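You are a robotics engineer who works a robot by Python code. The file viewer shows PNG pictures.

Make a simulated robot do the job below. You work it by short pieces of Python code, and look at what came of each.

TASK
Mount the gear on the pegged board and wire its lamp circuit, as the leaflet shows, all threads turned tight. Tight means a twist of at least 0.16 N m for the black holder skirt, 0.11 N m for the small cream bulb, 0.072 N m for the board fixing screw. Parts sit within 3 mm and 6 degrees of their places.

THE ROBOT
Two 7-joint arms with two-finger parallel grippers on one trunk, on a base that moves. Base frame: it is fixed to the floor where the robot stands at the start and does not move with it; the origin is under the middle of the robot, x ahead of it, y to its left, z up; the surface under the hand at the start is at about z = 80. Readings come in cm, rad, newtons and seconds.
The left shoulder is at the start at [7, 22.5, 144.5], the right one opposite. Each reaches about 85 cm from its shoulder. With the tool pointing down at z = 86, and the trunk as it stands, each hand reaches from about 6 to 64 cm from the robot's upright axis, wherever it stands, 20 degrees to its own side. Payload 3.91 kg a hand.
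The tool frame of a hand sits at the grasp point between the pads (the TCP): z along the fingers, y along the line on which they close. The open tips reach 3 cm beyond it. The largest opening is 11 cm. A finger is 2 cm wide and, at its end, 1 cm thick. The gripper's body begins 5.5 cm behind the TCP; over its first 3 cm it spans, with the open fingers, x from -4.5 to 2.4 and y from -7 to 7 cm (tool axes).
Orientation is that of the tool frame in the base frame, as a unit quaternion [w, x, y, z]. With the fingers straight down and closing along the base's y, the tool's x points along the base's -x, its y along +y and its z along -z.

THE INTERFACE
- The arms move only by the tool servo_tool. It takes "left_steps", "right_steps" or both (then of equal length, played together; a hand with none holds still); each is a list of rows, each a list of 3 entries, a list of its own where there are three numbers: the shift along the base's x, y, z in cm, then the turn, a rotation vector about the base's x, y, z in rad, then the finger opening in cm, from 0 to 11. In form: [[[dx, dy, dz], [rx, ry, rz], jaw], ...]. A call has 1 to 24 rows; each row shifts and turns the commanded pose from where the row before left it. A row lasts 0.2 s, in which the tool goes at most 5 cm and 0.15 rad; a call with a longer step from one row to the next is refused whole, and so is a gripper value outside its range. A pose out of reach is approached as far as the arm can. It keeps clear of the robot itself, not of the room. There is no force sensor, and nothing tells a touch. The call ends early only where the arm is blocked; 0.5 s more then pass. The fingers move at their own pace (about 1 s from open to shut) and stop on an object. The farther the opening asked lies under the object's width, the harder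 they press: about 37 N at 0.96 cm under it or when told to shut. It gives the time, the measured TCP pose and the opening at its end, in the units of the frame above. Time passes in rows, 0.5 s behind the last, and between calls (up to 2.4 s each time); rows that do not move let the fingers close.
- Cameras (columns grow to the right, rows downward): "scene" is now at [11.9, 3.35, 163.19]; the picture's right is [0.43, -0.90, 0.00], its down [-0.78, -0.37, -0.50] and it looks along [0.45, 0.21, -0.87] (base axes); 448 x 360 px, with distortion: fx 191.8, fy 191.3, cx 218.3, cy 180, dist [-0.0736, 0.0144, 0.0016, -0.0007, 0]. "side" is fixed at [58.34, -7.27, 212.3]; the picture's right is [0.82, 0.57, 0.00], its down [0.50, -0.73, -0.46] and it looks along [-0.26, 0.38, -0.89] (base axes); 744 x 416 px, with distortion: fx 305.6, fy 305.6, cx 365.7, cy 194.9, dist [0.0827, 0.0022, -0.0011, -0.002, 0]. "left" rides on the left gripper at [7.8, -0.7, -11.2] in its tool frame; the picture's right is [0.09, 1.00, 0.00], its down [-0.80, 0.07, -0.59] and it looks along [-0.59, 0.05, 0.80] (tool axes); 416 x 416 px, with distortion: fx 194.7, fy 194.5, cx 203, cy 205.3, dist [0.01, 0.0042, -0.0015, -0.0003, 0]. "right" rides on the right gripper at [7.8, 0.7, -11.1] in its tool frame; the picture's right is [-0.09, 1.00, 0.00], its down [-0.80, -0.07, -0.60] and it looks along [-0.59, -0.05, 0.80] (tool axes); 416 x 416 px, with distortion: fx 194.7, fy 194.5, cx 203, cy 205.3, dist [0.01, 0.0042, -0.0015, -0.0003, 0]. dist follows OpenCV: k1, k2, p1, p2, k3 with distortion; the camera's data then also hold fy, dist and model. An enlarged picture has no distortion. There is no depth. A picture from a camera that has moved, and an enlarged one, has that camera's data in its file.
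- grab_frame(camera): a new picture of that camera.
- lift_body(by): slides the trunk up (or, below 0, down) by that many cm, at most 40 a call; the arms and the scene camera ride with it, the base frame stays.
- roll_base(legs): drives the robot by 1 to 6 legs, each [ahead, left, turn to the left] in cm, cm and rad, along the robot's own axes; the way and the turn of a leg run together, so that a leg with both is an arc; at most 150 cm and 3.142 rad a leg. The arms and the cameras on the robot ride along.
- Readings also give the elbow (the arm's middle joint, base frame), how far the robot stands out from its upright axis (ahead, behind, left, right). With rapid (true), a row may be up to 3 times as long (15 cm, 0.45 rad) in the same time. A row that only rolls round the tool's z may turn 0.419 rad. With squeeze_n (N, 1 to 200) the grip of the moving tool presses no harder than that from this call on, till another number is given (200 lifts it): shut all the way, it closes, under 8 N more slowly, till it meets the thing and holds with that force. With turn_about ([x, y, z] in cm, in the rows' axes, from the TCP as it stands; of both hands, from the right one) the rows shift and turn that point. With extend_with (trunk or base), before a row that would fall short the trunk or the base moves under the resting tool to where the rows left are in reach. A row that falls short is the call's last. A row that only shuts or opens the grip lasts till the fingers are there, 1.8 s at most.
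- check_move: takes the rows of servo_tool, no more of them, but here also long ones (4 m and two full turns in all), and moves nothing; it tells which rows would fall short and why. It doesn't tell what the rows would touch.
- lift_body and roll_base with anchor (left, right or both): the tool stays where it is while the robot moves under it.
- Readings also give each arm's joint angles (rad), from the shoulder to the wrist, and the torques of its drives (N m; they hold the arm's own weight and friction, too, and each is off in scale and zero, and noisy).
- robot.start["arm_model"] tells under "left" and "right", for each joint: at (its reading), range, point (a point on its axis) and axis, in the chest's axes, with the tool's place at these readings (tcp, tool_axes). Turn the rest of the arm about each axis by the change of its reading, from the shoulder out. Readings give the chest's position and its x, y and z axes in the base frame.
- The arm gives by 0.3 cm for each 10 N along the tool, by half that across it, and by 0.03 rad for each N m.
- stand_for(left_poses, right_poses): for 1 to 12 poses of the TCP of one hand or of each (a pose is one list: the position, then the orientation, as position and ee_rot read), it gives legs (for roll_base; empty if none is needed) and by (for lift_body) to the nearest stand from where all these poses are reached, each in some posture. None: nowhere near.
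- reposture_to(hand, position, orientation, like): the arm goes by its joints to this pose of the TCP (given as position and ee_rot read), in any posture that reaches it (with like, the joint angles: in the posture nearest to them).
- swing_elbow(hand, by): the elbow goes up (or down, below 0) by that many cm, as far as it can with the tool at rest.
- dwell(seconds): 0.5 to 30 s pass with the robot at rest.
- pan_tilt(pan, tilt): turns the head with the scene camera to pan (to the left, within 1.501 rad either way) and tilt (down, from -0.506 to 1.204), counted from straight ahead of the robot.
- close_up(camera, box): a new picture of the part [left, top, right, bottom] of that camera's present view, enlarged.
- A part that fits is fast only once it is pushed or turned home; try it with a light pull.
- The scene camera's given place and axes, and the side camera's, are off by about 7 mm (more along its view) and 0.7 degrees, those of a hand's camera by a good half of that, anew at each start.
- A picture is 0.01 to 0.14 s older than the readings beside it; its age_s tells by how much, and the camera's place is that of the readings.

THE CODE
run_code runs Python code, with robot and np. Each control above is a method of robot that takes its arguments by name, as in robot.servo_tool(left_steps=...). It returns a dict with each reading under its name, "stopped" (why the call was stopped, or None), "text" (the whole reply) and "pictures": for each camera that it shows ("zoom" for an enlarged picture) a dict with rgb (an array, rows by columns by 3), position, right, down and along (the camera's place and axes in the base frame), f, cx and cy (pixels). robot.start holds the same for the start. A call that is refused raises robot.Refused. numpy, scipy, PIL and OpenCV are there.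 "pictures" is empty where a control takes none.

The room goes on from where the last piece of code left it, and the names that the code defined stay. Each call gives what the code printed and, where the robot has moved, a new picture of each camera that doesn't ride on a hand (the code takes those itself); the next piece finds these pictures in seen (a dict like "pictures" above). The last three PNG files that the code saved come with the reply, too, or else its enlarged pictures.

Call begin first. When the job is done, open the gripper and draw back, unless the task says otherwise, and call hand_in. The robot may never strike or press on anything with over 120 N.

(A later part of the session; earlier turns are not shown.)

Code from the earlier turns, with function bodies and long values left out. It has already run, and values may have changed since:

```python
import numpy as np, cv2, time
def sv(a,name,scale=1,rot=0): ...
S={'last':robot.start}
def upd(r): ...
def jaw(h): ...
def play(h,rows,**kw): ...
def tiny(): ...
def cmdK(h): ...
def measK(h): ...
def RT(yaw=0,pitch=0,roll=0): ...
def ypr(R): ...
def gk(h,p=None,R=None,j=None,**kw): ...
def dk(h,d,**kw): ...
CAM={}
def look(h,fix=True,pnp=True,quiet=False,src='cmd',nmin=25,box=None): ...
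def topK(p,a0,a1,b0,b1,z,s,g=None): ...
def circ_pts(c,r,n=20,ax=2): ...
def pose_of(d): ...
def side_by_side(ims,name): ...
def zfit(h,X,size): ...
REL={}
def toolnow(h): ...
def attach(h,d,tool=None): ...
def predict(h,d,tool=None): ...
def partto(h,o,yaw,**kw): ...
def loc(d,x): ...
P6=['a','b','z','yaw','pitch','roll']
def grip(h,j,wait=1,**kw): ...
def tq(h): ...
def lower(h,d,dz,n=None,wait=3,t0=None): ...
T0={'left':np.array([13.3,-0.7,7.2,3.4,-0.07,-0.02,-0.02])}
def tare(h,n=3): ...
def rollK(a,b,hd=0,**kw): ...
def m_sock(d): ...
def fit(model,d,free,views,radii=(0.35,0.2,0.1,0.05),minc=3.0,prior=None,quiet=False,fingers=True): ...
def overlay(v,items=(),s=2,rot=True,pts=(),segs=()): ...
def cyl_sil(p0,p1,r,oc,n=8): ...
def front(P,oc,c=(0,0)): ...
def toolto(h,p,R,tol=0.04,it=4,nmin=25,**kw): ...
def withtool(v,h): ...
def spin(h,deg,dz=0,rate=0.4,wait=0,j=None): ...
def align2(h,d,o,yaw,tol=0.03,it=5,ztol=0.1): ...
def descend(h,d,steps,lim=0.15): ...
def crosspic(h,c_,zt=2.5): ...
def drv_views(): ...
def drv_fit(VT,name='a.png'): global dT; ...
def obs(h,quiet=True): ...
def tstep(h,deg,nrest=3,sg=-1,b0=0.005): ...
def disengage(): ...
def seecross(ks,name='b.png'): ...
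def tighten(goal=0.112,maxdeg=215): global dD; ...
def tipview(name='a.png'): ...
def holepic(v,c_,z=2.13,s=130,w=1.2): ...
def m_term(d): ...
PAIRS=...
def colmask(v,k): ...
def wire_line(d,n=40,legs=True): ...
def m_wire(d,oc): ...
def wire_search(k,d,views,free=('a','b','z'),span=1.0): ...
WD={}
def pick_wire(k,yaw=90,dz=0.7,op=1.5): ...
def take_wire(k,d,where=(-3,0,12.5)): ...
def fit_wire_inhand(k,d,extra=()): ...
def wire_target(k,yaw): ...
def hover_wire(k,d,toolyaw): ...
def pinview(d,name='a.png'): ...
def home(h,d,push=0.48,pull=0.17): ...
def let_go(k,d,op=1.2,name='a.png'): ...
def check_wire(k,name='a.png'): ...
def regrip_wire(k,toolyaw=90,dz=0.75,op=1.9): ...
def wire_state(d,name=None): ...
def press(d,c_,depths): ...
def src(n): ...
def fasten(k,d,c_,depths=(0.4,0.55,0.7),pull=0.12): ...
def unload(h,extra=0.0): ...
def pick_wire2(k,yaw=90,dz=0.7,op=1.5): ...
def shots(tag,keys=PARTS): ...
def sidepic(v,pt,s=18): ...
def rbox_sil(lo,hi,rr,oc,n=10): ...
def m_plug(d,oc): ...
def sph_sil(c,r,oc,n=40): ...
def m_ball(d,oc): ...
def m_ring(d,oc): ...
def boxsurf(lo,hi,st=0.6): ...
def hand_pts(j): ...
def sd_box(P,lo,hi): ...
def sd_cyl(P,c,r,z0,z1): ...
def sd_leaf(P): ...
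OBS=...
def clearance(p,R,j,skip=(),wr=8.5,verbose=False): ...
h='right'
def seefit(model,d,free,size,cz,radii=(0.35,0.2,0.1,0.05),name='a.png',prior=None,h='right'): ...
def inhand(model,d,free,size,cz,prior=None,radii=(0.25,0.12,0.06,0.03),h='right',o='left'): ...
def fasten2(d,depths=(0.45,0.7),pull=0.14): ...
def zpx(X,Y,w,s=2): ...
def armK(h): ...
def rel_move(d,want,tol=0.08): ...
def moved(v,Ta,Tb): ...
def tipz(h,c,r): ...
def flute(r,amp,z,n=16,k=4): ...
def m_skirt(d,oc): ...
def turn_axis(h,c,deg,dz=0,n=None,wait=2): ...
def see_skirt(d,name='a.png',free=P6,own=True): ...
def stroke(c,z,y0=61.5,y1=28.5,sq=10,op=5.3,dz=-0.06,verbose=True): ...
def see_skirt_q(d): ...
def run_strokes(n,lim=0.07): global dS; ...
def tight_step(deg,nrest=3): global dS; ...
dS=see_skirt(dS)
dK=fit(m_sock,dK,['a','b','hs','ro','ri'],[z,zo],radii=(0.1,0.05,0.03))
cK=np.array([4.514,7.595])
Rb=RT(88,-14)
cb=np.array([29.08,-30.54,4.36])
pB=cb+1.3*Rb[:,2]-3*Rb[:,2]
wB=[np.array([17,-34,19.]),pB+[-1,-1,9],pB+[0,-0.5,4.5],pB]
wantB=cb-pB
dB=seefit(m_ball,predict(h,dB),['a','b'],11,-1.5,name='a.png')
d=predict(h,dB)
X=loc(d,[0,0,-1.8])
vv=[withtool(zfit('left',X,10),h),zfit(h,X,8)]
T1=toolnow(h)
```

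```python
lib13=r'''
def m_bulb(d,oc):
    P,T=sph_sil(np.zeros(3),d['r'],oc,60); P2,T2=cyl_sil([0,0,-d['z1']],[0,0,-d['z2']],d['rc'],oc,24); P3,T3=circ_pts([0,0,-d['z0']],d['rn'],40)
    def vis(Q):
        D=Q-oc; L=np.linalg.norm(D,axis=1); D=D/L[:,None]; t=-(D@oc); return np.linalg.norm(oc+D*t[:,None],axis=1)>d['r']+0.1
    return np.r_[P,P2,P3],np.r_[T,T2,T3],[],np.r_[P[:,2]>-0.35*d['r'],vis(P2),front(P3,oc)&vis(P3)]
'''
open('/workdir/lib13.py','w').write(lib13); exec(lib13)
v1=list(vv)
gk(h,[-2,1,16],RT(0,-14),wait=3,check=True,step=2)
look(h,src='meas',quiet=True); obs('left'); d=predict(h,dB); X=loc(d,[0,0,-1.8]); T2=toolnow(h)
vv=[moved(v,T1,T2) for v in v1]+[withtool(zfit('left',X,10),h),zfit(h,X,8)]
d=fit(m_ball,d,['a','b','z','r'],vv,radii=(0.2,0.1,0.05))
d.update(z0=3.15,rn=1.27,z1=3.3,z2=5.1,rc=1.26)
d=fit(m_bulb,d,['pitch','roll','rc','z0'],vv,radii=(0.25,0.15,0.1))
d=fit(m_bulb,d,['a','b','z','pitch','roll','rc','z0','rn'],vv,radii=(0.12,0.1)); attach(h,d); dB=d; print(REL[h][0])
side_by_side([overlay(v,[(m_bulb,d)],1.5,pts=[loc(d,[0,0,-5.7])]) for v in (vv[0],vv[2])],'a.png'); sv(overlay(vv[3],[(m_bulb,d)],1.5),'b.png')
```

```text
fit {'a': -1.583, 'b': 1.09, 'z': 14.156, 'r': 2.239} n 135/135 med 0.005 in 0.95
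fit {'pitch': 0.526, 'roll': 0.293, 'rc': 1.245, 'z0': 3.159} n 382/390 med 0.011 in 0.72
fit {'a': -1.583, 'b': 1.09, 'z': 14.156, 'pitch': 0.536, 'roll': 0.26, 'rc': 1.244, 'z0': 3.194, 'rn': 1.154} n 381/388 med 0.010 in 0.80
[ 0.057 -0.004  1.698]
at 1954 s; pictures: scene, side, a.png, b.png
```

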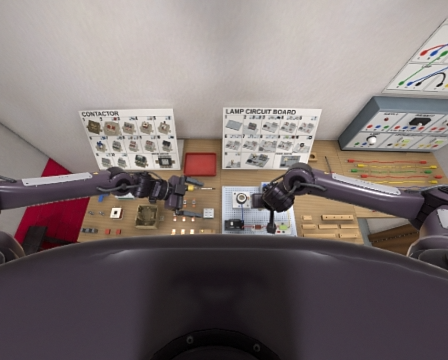

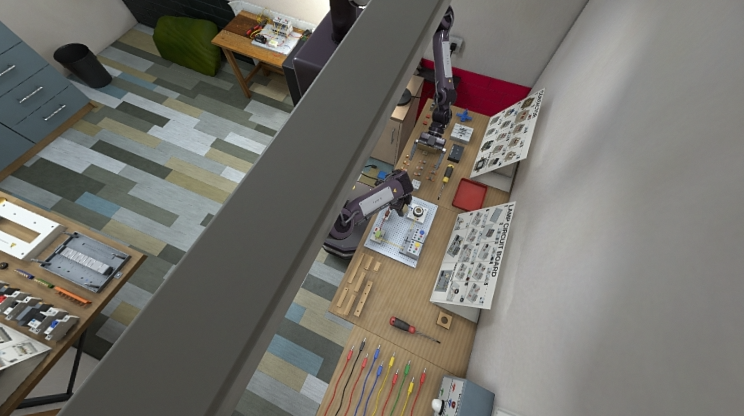

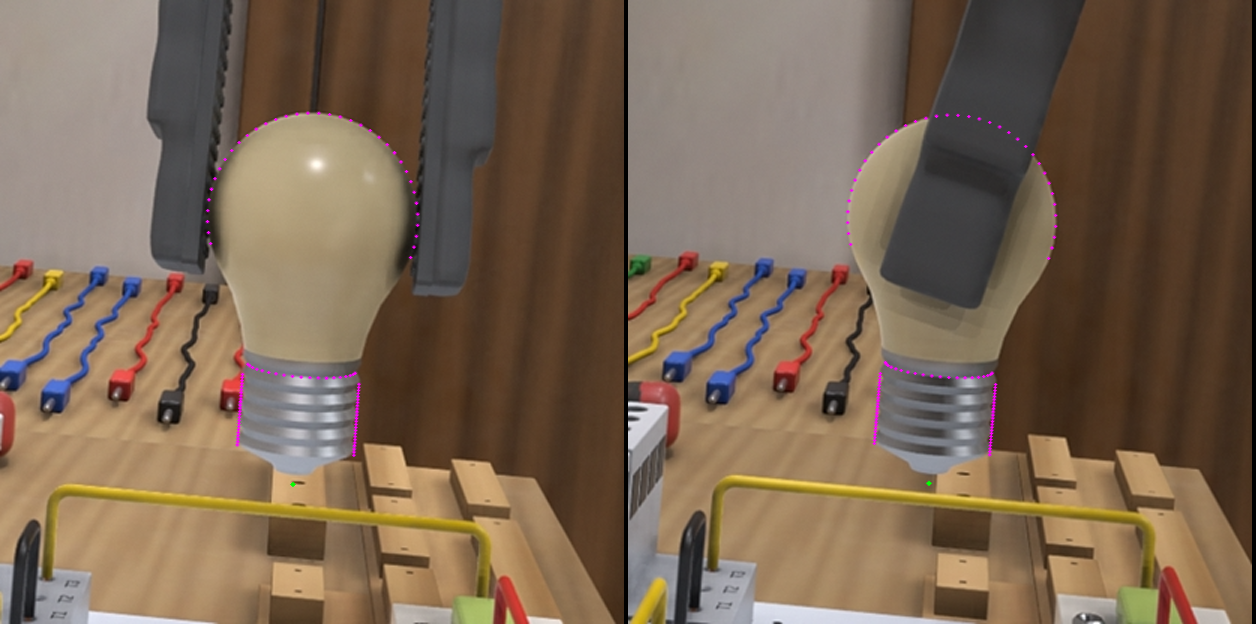

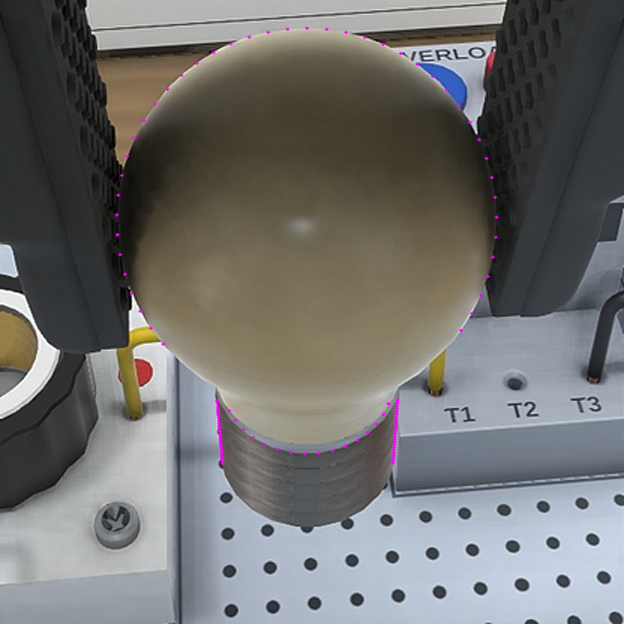

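```python
yB=dB['yaw']+60
partto(h,np.r_[cK,13.5],yB,check=True,wait=1,step=2)
dB=align2(h,dB,np.r_[cK,10.8],yB,tol=0.08,it=3)
dB=align2(h,dB,np.r_[cK,9.9],yB,tol=0.035,it=6)
obs('left'); X=np.r_[cK,5.5]
vv=[withtool(zfit('left',X,6),h),zfit(h,X,6)]
side_by_side([overlay(v,[(m_bulb,dB),(m_sock,dK)],1.5) for v in vv],'a.png')
```

```text
err [ 0.017 -0.055  0.041] [ 0.05  0.01 -0.13] n 144 tries 2
err [0.031 0.012 0.055] [ 0.04 -0.18  0.55] n 135 tries 2
at 1960 s; pictures: scene, side, a.png
```

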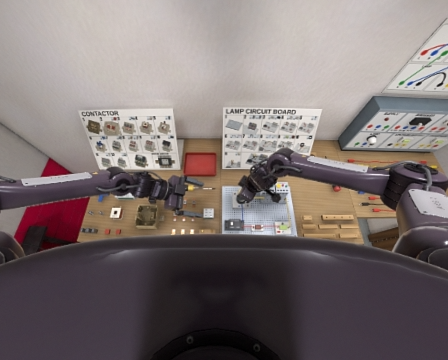

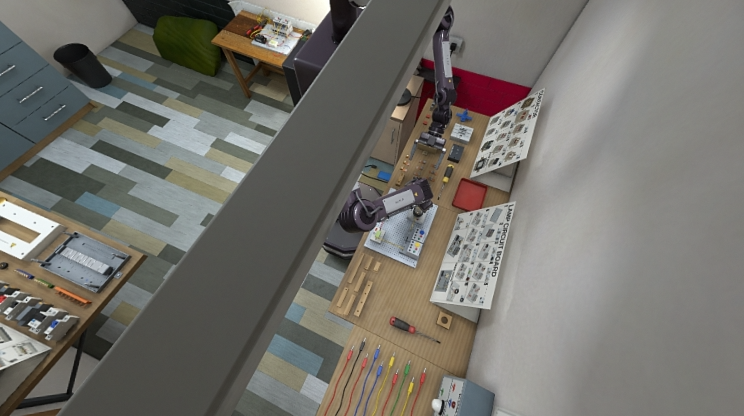

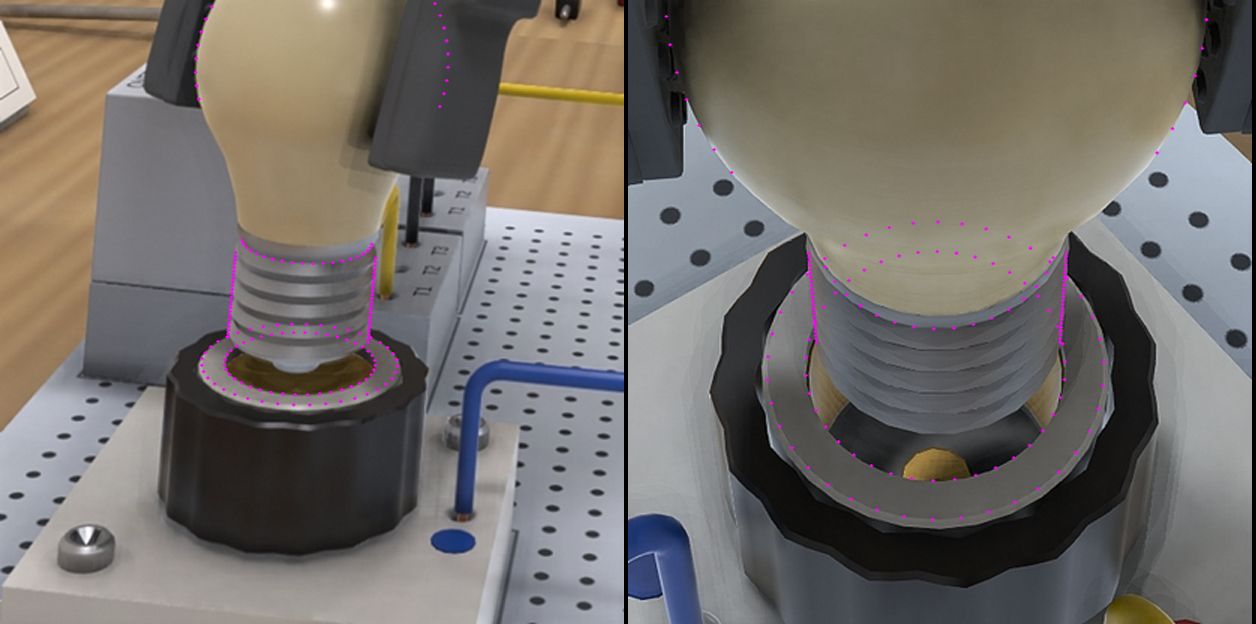

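```python
tare('right',2)
dB=descend('right',dB,[0.25,0.2,0.15,0.2,0.2,0.2,0.2,0.15,0.15,0.15,0.15,0.15,0.15,0.15],lim=0.16)
obs('left'); X=np.r_[cK,6]
vv=[withtool(zfit('left',X,7),h),zfit(h,X,7)]
side_by_side([overlay(v,[(m_bulb,dB),(m_sock,dK)],1.5) for v in vv],'a.png')
```

```text
part [4.544 7.565 9.66 ] [-27.69  -0.17   0.49] tool-cmd [ 0.    -0.041 -0.044] n 136 F [ 1.7  1.7 -1.3]
part [4.538 7.573 9.455] [-27.67  -0.18   0.49] tool-cmd [-0.006 -0.033 -0.049] n 135 F [ 1.4  2.  -0.2]
part [4.515 7.61  9.266] [-27.68  -0.17   0.5 ] tool-cmd [-0.029  0.004 -0.088] n 133 F [ 1.2  1.6 -1.3]
part [4.511 7.548 9.089] [-27.71  -0.17   0.49] tool-cmd [-0.032 -0.058 -0.065] n 139 F [ 0.5  0.8 -0.4]
part [4.514 7.613 8.913] [-27.7   -0.18   0.45] tool-cmd [-0.029  0.009 -0.041] n 150 F [ 1.8  1.9 -1.7]
part [4.593 7.588 8.63 ] [-27.71  -0.12   0.38] tool-cmd [ 0.052 -0.015 -0.124] n 151 F [ 1.5  1.2 -1.1]
part [4.525 7.593 8.563] [-27.65  -0.12   0.52] tool-cmd [-0.018 -0.015  0.008] n 139 F [-0.2  2.   0.7]
part [4.527 7.597 8.557] [-27.65  -0.13   0.51] tool-cmd [-0.015 -0.01   0.153] n 151 F [1.2 3.  3.2]
part [4.524 7.598 8.563] [-27.66  -0.15   0.64] tool-cmd [-0.02  -0.011  0.307] n 140 F [-0.7  1.4  7.6]
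resistance
at 1967 s; pictures: scene, side, a.png
```

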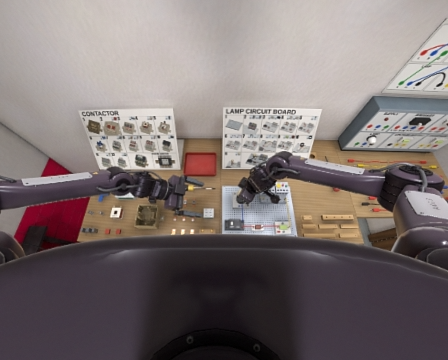

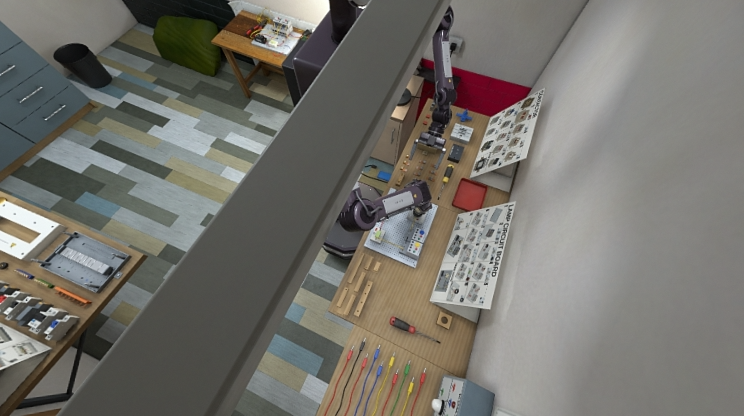

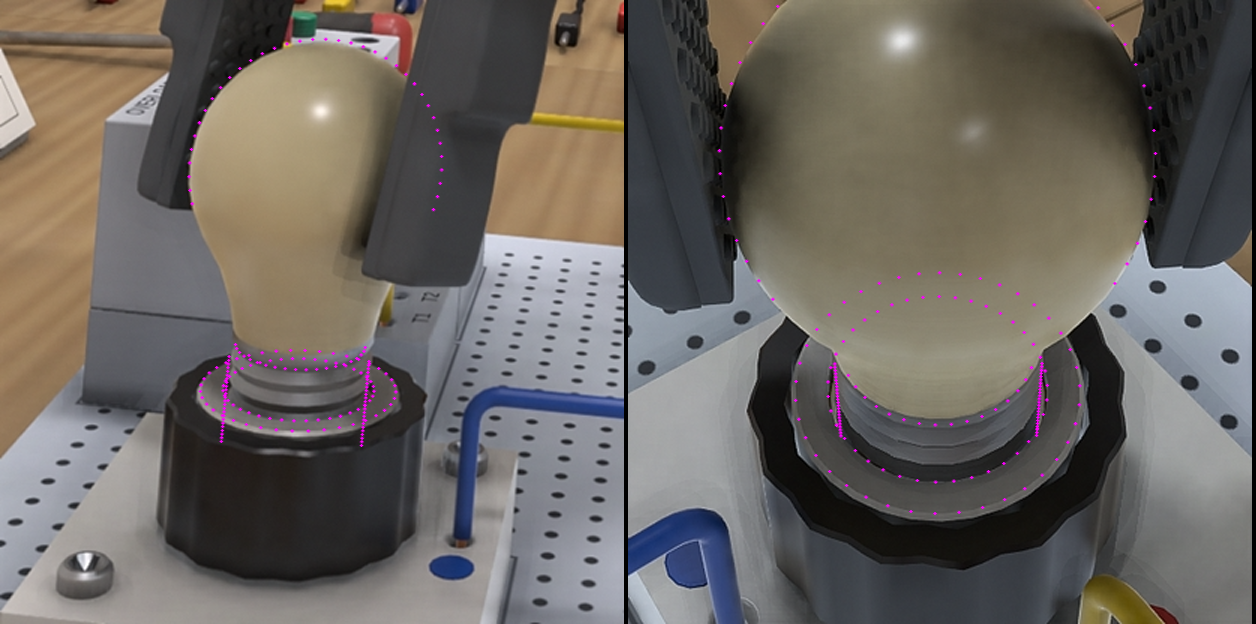

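```python
dB=lower(h,dB,-0.12,wait=1)
for i in range(3):
    turn_axis(h,np.array([dB['a'],dB['b']]),-14); look(h,fix=False,quiet=True,src='meas'); dB=predict(h,dB)
    print({k:round(dB[k],3) for k in P6},toolnow(h)[0]-cmdK(h)[0],'t7',tq(h)[6]-T0[h][6])
unload(h,0.05)
play(h,[[[0,0,0],[0,0,0],5.6]]*2); dk(h,[0,0,4.5],step=0.9,wait=2)
def see_bulb(d,name='a.png',free=('a','b','z'),quiet=False):
    look(h,src='meas',quiet=True,fix=False); obs('left'); X=loc(d,[0,0,-1])
    vv=[withtool(zfit('left',X,8),h),zfit(h,loc(d,[0,0,0]),6.5)]
    d=fit(m_ball,d,list(free),vv,radii=(0.2,0.1,0.05),quiet=quiet)
    if name: side_by_side([overlay(v,[(m_ball,d)],1.3) for v in vv],name)
    return d
dB=see_bulb(dB)
```

```text
part [4.525 7.597 8.563] [-27.66  -0.14   0.63] tool-cmd [-0.02  -0.012  0.188] n 139 F [-1.2  1.   6.7]
{'a': 4.525, 'b': 7.594, 'z': 8.546, 'yaw': -41.651, 'pitch': -0.128, 'roll': 0.561} [-0.02  -0.01   0.171] t7 0.08499999999999999
{'a': 4.526, 'b': 7.593, 'z': 8.533, 'yaw': -55.34, 'pitch': -0.121, 'roll': 0.434} [-0.017 -0.005  0.159] t7 0.025
{'a': 4.526, 'b': 7.596, 'z': 8.521, 'yaw': -69.369, 'pitch': -0.139, 'roll': 0.314} [-0.015  0.004  0.148] t7 0.005000000000000001
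fit {'a': 4.521, 'b': 7.598, 'z': 8.473} n 91/91 med 0.008 in 0.93
at 1973 s; pictures: scene, side, a.png
```

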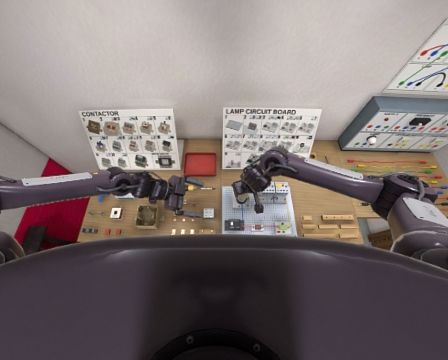

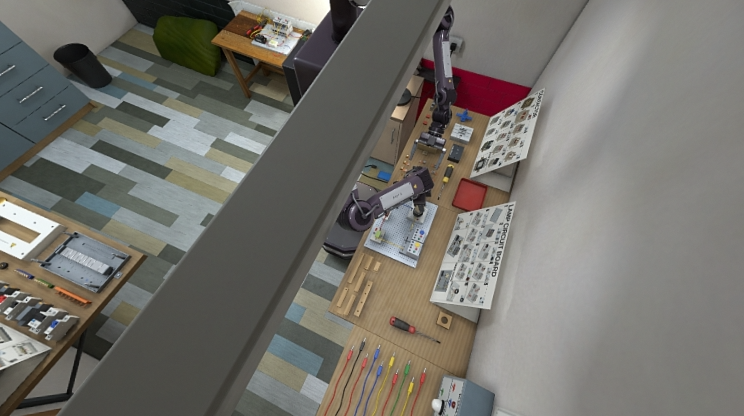

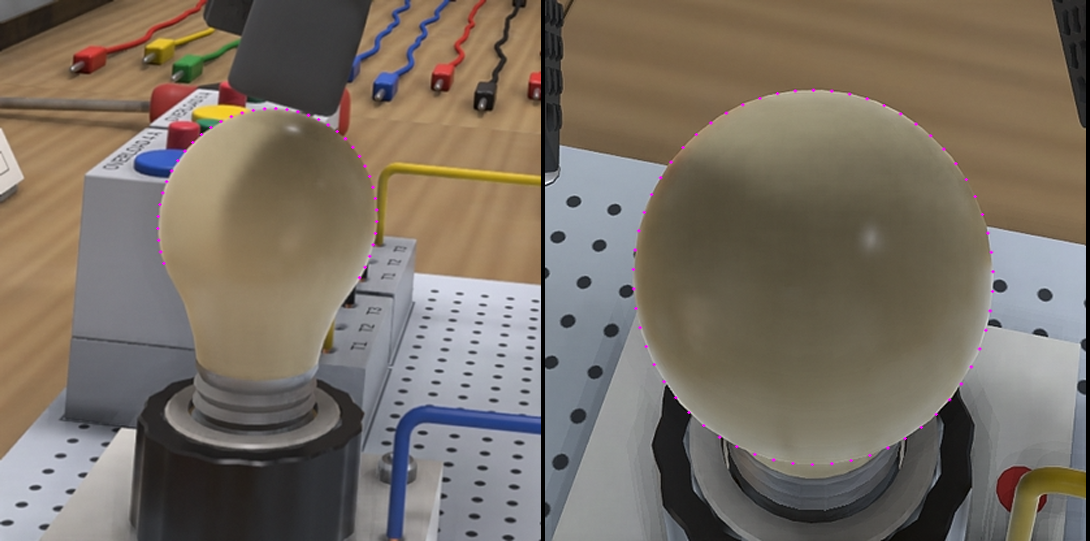

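```python
cB_=np.array([4.521,7.597])
gk(h,np.r_[cB_,15],60,5.6,check=True,wait=1)
def bulb_stroke(y0=130,nst=7,st=20,sq=8,lim=0.1):
    global dB
    gk(h,np.r_[cB_,cmdK(h)[0][2]],y0,5.6,wait=2,check=True); look(h,quiet=True,src='meas')
    toolto(h,np.r_[cB_,dB['z']+1.85],y0,tol=0.05,step=1)
    play(h,[[[0,0,0],[0,0,0],0.0]],squeeze_n=sq); out=[]; hit=False
    for i in range(nst):
        spin(h,-st,dz=-0.363*st/360-(0.03 if i==0 else 0),rate=0.18); t=[tq(h)[6]]
        if t[0]>0.08:
            upd(robot.dwell(seconds=0.5)); t.append(tq(h)[6]); upd(robot.dwell(seconds=0.5)); t.append(tq(h)[6])
        out.append(t)
        if t[0]>0.135 or (len(t)>1 and np.mean(t)>lim-0.02): hit=True; break
    print([np.round(t,2).tolist() for t in out],'jaw',jaw(h))
    z0=dB['z']; dB['z']-=0.363*st*len(out)/360
    if not hit: play(h,[[[0,0,0],[0,0,0],5.6]])
    dB=see_bulb(dB,quiet=True); print('turned',st*len(out),'z %.3f dropped %.3f = %.0f deg'%(dB['z'],z0-dB['z'],(z0-dB['z'])/0.363*360),'ab',round(dB['a'],3),round(dB['b'],3),'elbow',S['last']['right_elbow'][2])
    return hit
hit=bulb_stroke()
if not hit: hit=bulb_stroke()
```

```text
toolto err [-0.007  0.068 -0.015] n 248 tries 4
[[0.02], [0.04], [0.04], [0.06], [0.03], [-0.05], [0.01]] jaw 4.31
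turned 140 z 8.335 dropped 0.138 = 137 deg ab 4.517 7.601 elbow 123.96
toolto err [-0.035 -0.02  -0.025] n 247 tries 1
[[0.03], [0.03], [0.03], [0.03], [0.05], [-0.03], [0.07]] jaw 4.31
turned 140 z 8.192 dropped 0.142 = 141 deg ab 4.515 7.602 elbow 123.87
at 2003 s; pictures: scene, side, a.png
```

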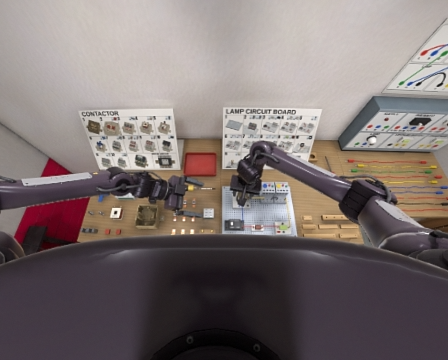

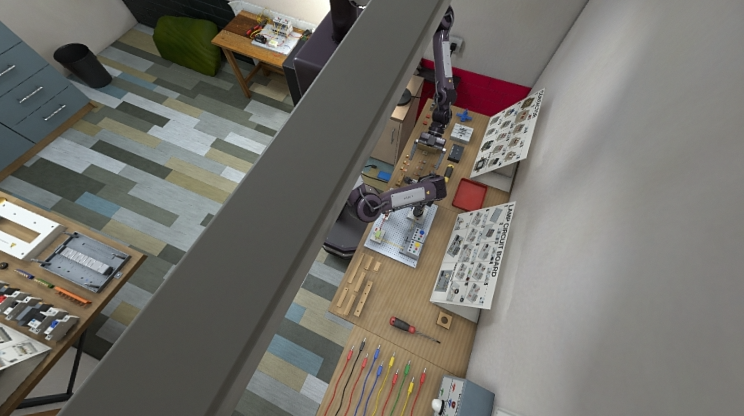

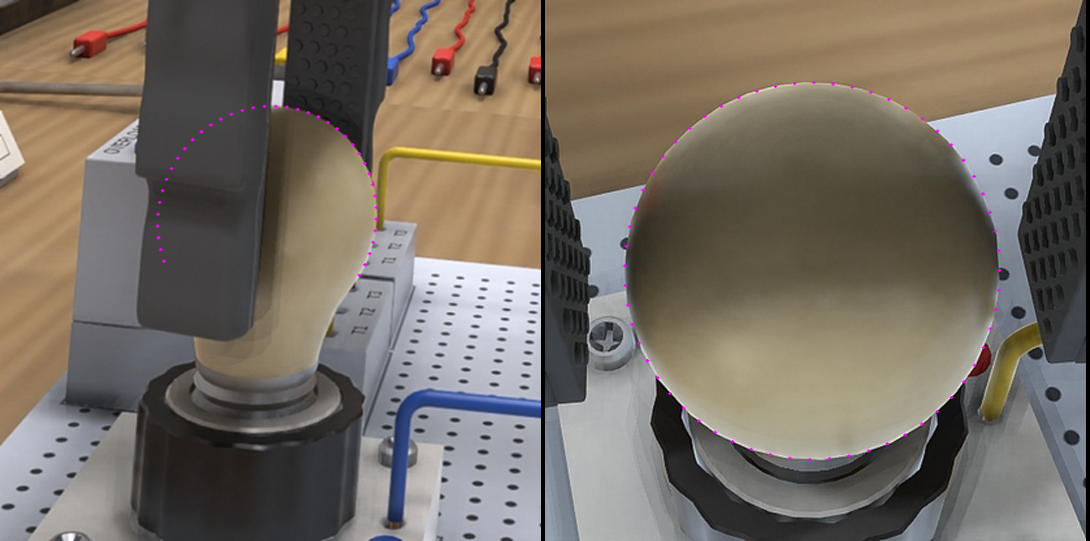

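```python
for k in range(5):
    hit=bulb_stroke(nst=10,st=14)
    if hit: break
```

```text
toolto err [0.024 0.025 0.013] n 246 tries 1
[[0.04], [0.01], [0.03], [0.04], [0.04], [0.04], [-0.03], [-0.06], [-0.07], [-0.05]] jaw 4.37
turned 140 z 8.054 dropped 0.138 = 137 deg ab 4.515 7.604 elbow 123.95
toolto err [-0.015 -0.024 -0.024] n 244 tries 3
[[0.01], [-0.05], [0.03], [0.06], [0.05], [0.04], [0.0], [0.02], [0.02], [0.05]] jaw 4.3
turned 140 z 7.919 dropped 0.135 = 134 deg ab 4.517 7.602 elbow 123.65
toolto err [ 0.001  0.008 -0.021] n 243 tries 2
[[0.02], [0.03], [0.06], [0.02], [0.01], [0.05], [0.09, 0.05, 0.02], [0.03], [0.03], [0.03]] jaw 4.34
turned 140 z 7.778 dropped 0.141 = 140 deg ab 4.512 7.605 elbow 123.62
toolto err [-0.023  0.041 -0.044] n 237 tries 1
[[0.03], [-0.05], [0.05], [0.04], [0.05], [0.03], [0.07], [0.03], [0.01], [0.12, 0.02, 0.03]] jaw 4.38
turned 140 z 7.634 dropped 0.144 = 143 deg ab 4.518 7.602 elbow 123.37
toolto err [ 0.014 -0.039  0.043] n 237 tries 1
[[0.17, 0.1, 0.1]] jaw 4.27
turned 14 z 7.623 dropped 0.011 = 11 deg ab 4.522 7.615 elbow 130.17
at 2081 s; pictures: scene, side, a.png
```

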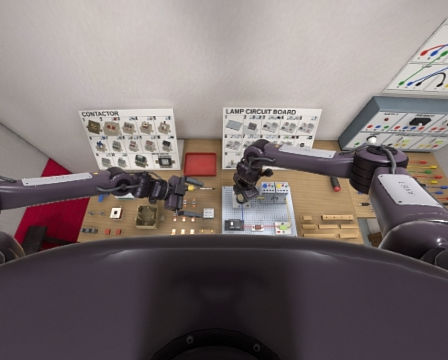

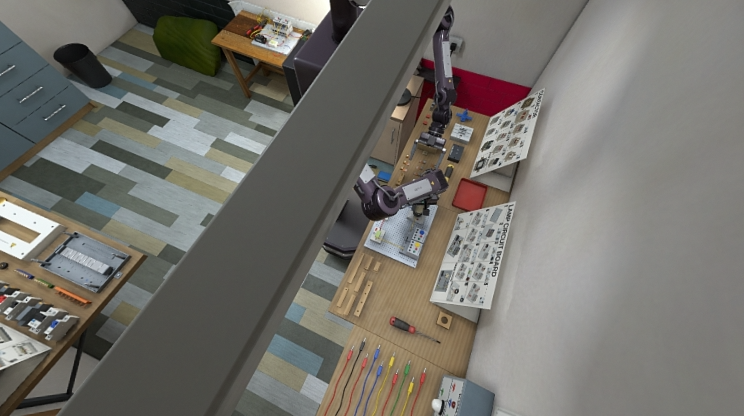

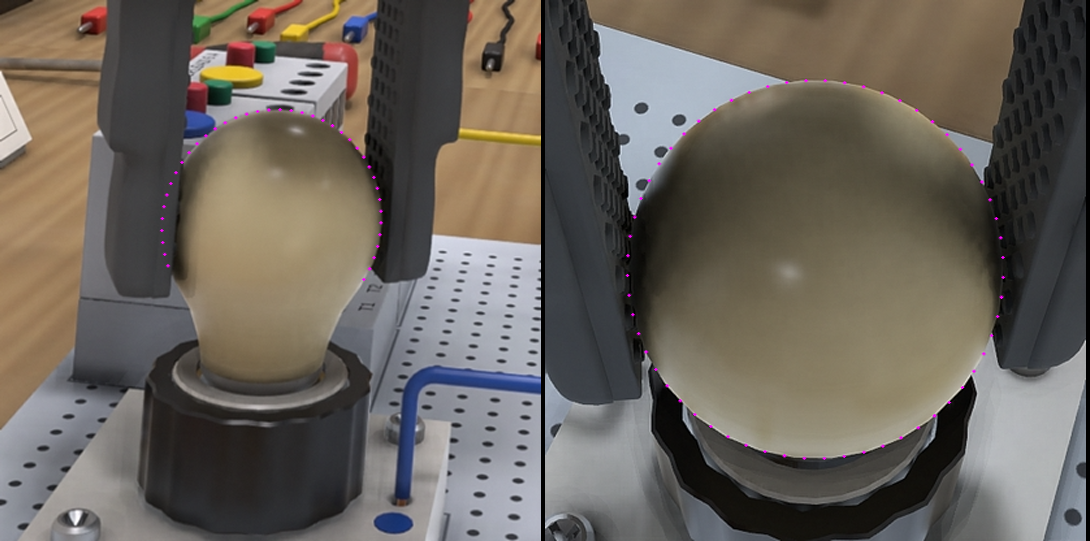

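```python
play(h,[[[0,0,0],[0,0,0],0.0]]*2,squeeze_n=16); print(jaw(h))
def tstep2(deg,nrest=4):
    spin(h,-deg,dz=-0.001*deg); t=[tq(h)[6]]
    for k in range(nrest): upd(robot.dwell(seconds=0.5)); t.append(tq(h)[6])
    t=np.array(t); look(h,fix=False,quiet=True,src='meas'); print('tool yaw %.2f'%ypr(toolnow(h)[1])[0],'t',np.round(t,2),'mean %.3f'%t.mean(),'jaw',jaw(h)); return t
for i in range(8):
    t=tstep2(3)
    if t.mean()>0.175: break
tiny()
```

```text
4.21
tool yaw 113.25 t [0.2  0.2  0.15 0.16 0.14] mean 0.170 jaw 4.21
tool yaw 110.19 t [0.2  0.19 0.17 0.12 0.13] mean 0.162 jaw 4.21
tool yaw 107.31 t [0.22 0.21 0.16 0.15 0.12] mean 0.172 jaw 4.21
tool yaw 104.64 t [0.39 0.42 0.44 0.42 0.42] mean 0.418 jaw 4.25
at 2092 s; pictures: scene, side, t.png
```

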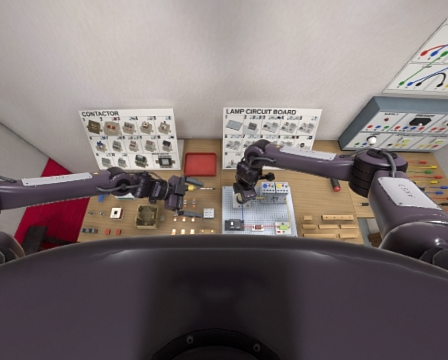

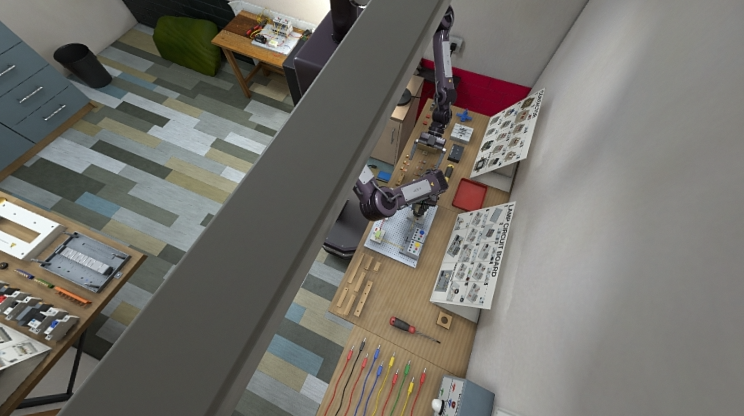

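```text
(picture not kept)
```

```python
spin(h,0.8); print(tq(h)[6])
play(h,[[[0,0,0],[0,0,0],5.8]]*2); dk(h,[0,0,5],step=1,wait=2)
dB=see_bulb(dB,name='a.png')
zo=zfit('left',np.r_[cK,4.5],11); sv(overlay(zo,[],2),'b.png')
dS2=see_skirt(dS,name=None,free=('a','b','z','yaw'),own=False)
```

```text
-0.06
fit {'a': 4.513, 'b': 7.608, 'z': 7.611} n 98/100 med 0.005 in 0.94
fit {'a': 4.534, 'b': 7.556, 'z': 2.256, 'yaw': -1018.424} n 72/84 med 0.013 in 0.79
at 2096 s; pictures: scene, side, a.png, b.png
```

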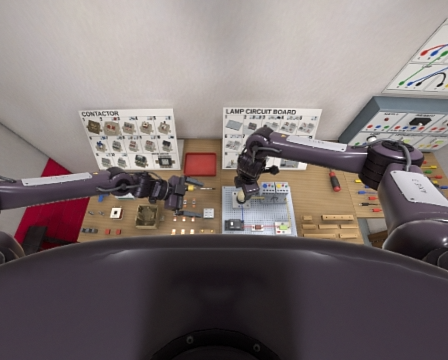

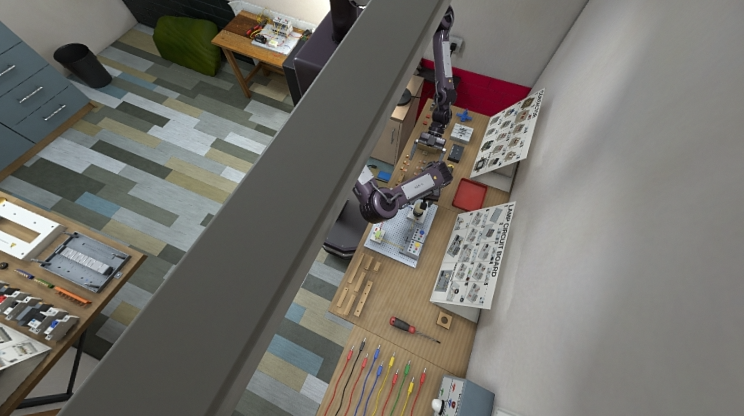

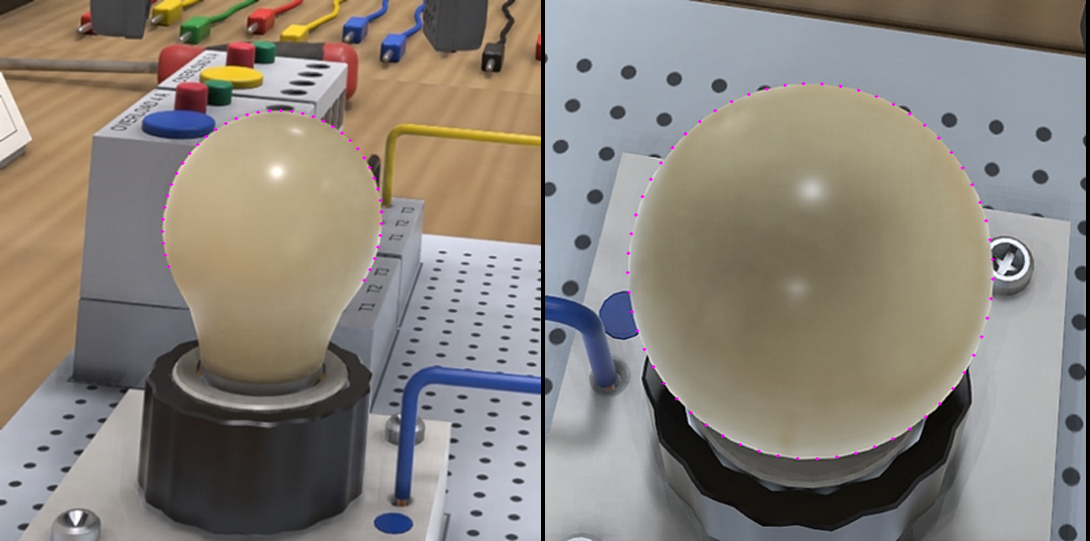

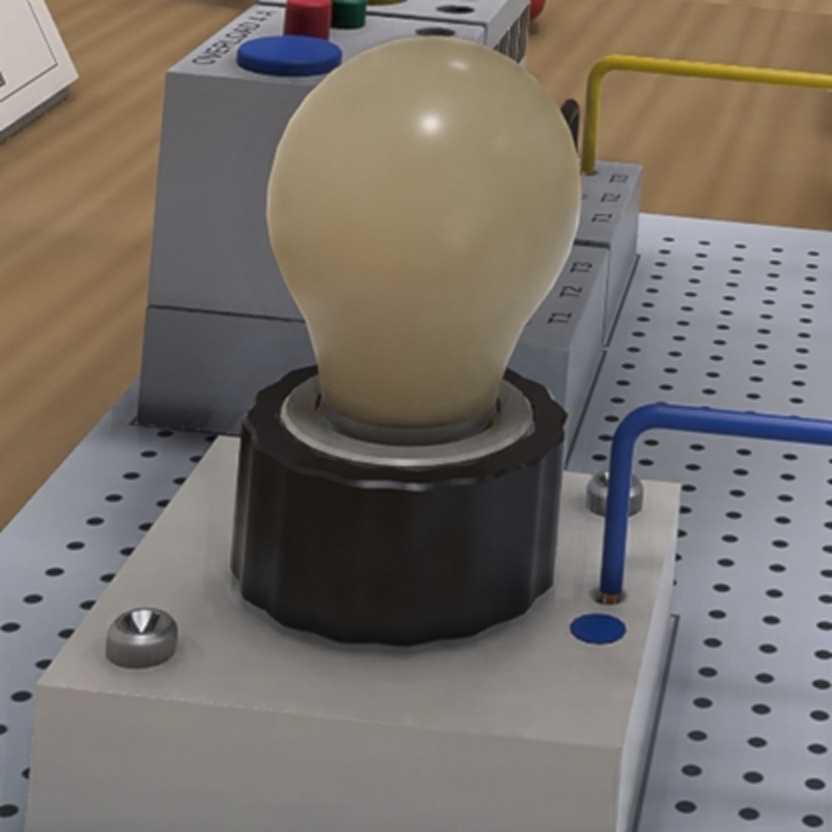

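```python
dk(h,[0,0,5]); gk(h,[4,-1,22],RT(0,0),11,check=True,wait=3); c=look(h,src='meas'); 
ztop=zfit(h,np.array([-1,0,2.]),36)
sv(topK(ztop,-15,15,-17,17,2.13,30),'a.png')
views={k:[] for k in PAIRS}
def wire_nom(k):
    c_,y=wire_target(k,90); d=dict(WD[k]); d.update(a=c_[0],b=c_[1],z=4.77,yaw=y,pitch=0,roll=0,pins=0); return d
def collect(hh):
    look(hh,src='meas',quiet=True); print(hh,CAM[hh]['n'],CAM[hh]['position'])
    for k in PAIRS:
        d=wire_nom(k); views[k].append(zfit(hh,loc(d,[0,0,-1.2]),d['L']+2))
gk(h,[-6,-4,17],RT(10,-25),11,check=True,wait=3); collect(h); sv(overlay(zfit(h,np.array([-1,0,3.]),30),[],2.2),'b.png')
gk(h,[-1,-11,17],RT(85,-25),11,check=True,wait=3); collect(h)
ims=[]
for k in PAIRS:
    d=wire_nom(k); e=fit(m_wire,d,['a','b','z','roll'],views[k],radii=(0.1,0.05,0.03),quiet=True)
    print(k,'offset',np.round(pose_of(e)[0]-pose_of(d)[0],2),'roll %.1f in %.2f'%(e['roll'],e['in']))
    ims.append(np.concatenate([overlay(v,[(m_wire,d)],0.65) for v in views[k]],0))
side_by_side(ims,'c.png')
```

```text
right pnp n 340 rms 0.15 tool [ 4.089 -0.971 21.982] [ 0.215 -0.059 -0.126] d [ 0.104 -0.044 -0.025] [ 0.002  0.001 -0.001]
right 322 [-17.162  -5.18   23.709]
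right 284 [ -2.814 -22.163  23.589]
red_s offset [-0.    0.01  0.01] roll -0.0 in 0.81
red_l offset [ 0.03  0.01 -0.01] roll -0.4 in 0.97
black offset [-0.03  0.01  0.01] roll -0.2 in 0.94
yel_l offset [-0.02  0.07  0.01] roll 0.3 in 0.86
blue offset [-0.02 -0.02  0.02] roll 0.2 in 0.91
yel_s offset [ 0.02 -0.01 -0.  ] roll -0.3 in 0.92
at 2106 s; pictures: scene, side, a.png, b.png, c.png
```

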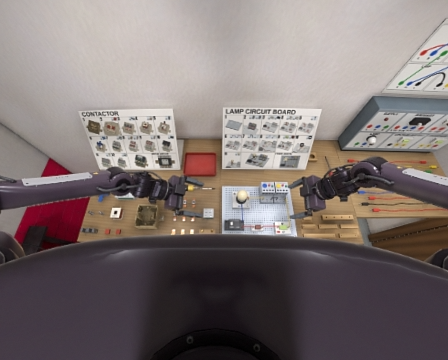

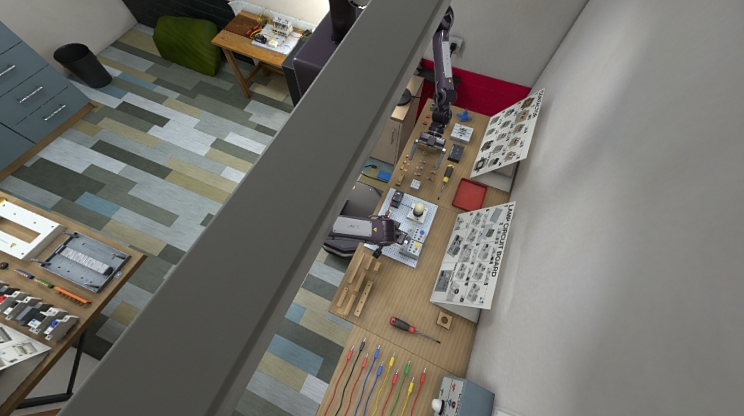

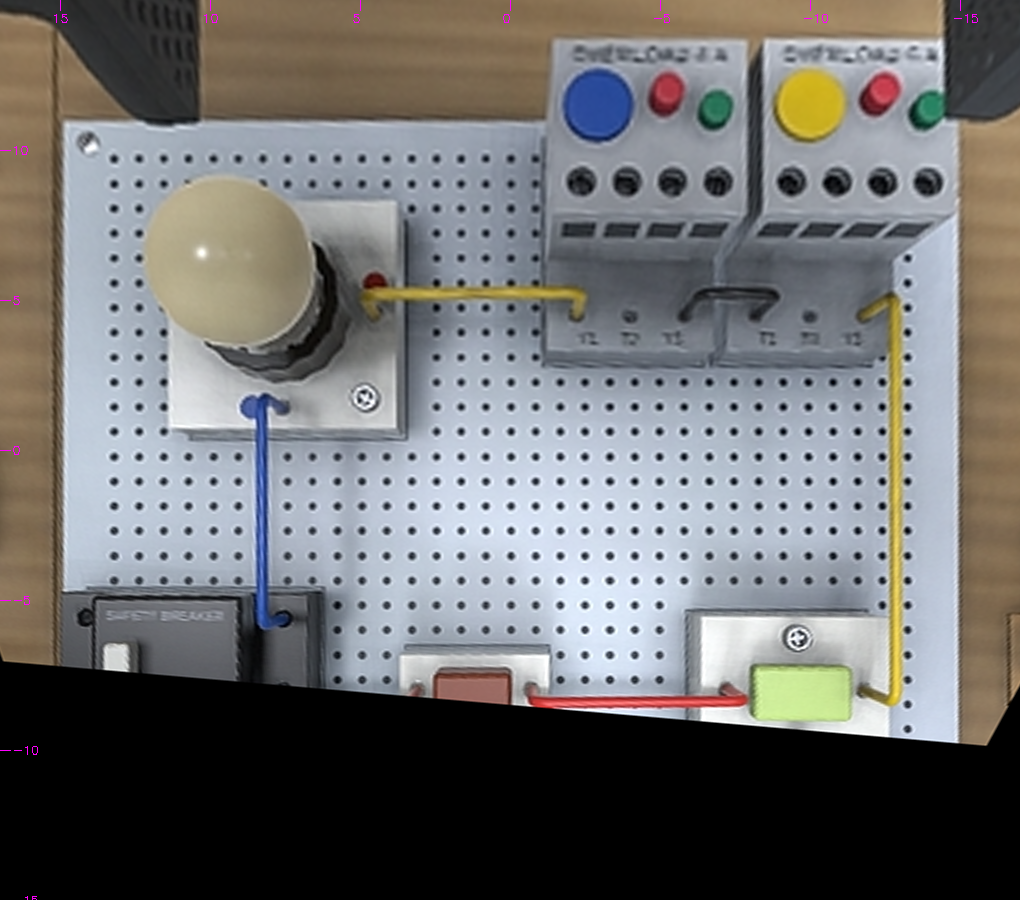

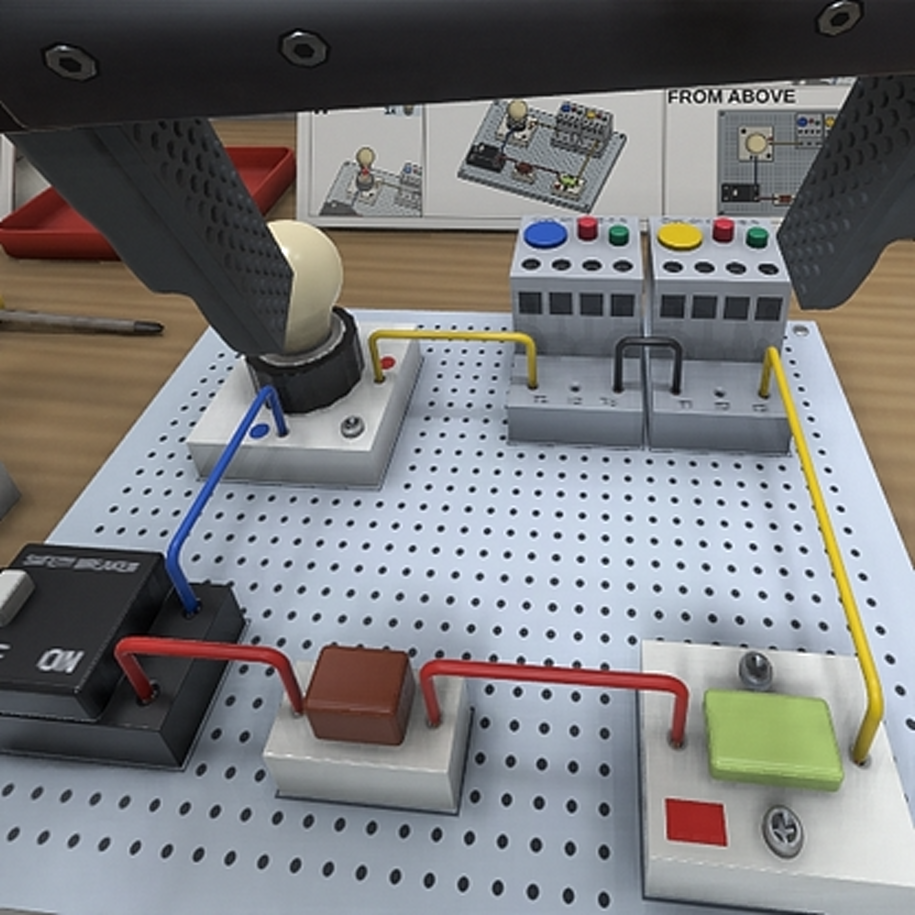

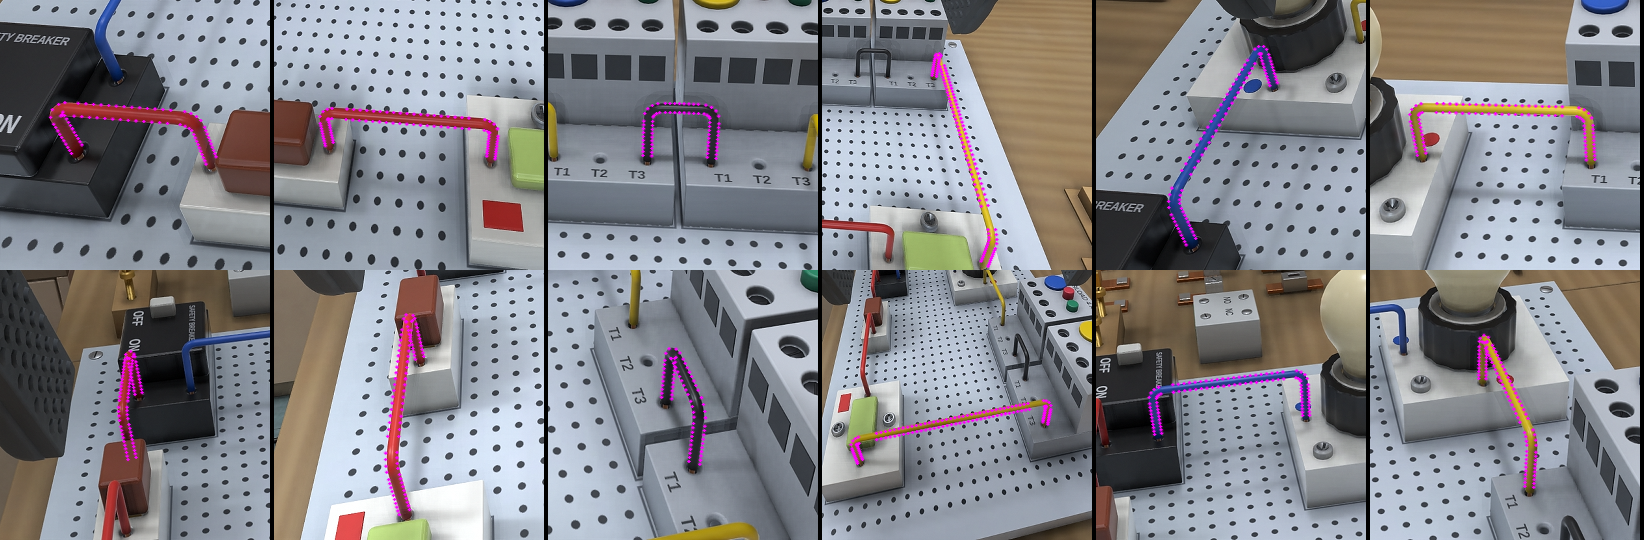

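```python
gk(h,[-4,-12,28],RT(40,-10),11,check=True)
look('left',src='meas',quiet=True); gk('left',[-4,30,28],RT(-60,-25),11,check=True)
rollK(-62,17)
upd(robot.dwell(seconds=2))
print(measK('right')[0],measK('left')[0],jaw('right'),jaw('left'))
s0=np.asarray(robot.start['pictures']['side']['rgb']); s1=np.asarray(robot.grab_frame(camera='side')['pictures']['side']['rgb'])
def cr(im): return cv2.resize(im[80:416,310:550].astype(np.uint8),None,fx=2.6,fy=2.6,interpolation=cv2.INTER_CUBIC)
side_by_side([cr(s0),cr(s1)],'a.png')
zs=robot.close_up(camera='side',box=[340,170,470,300])['pictures']['zoom']['rgb']; sv(np.asarray(zs).astype(np.uint8),'b.png')
```

```text
base K [-61.832  17.173] 0.4
[-28.631 -11.741  28.027] [-28.653  30.304  27.917] 10.99 10.97
at 2115 s; pictures: scene, side, a.png, b.png
```

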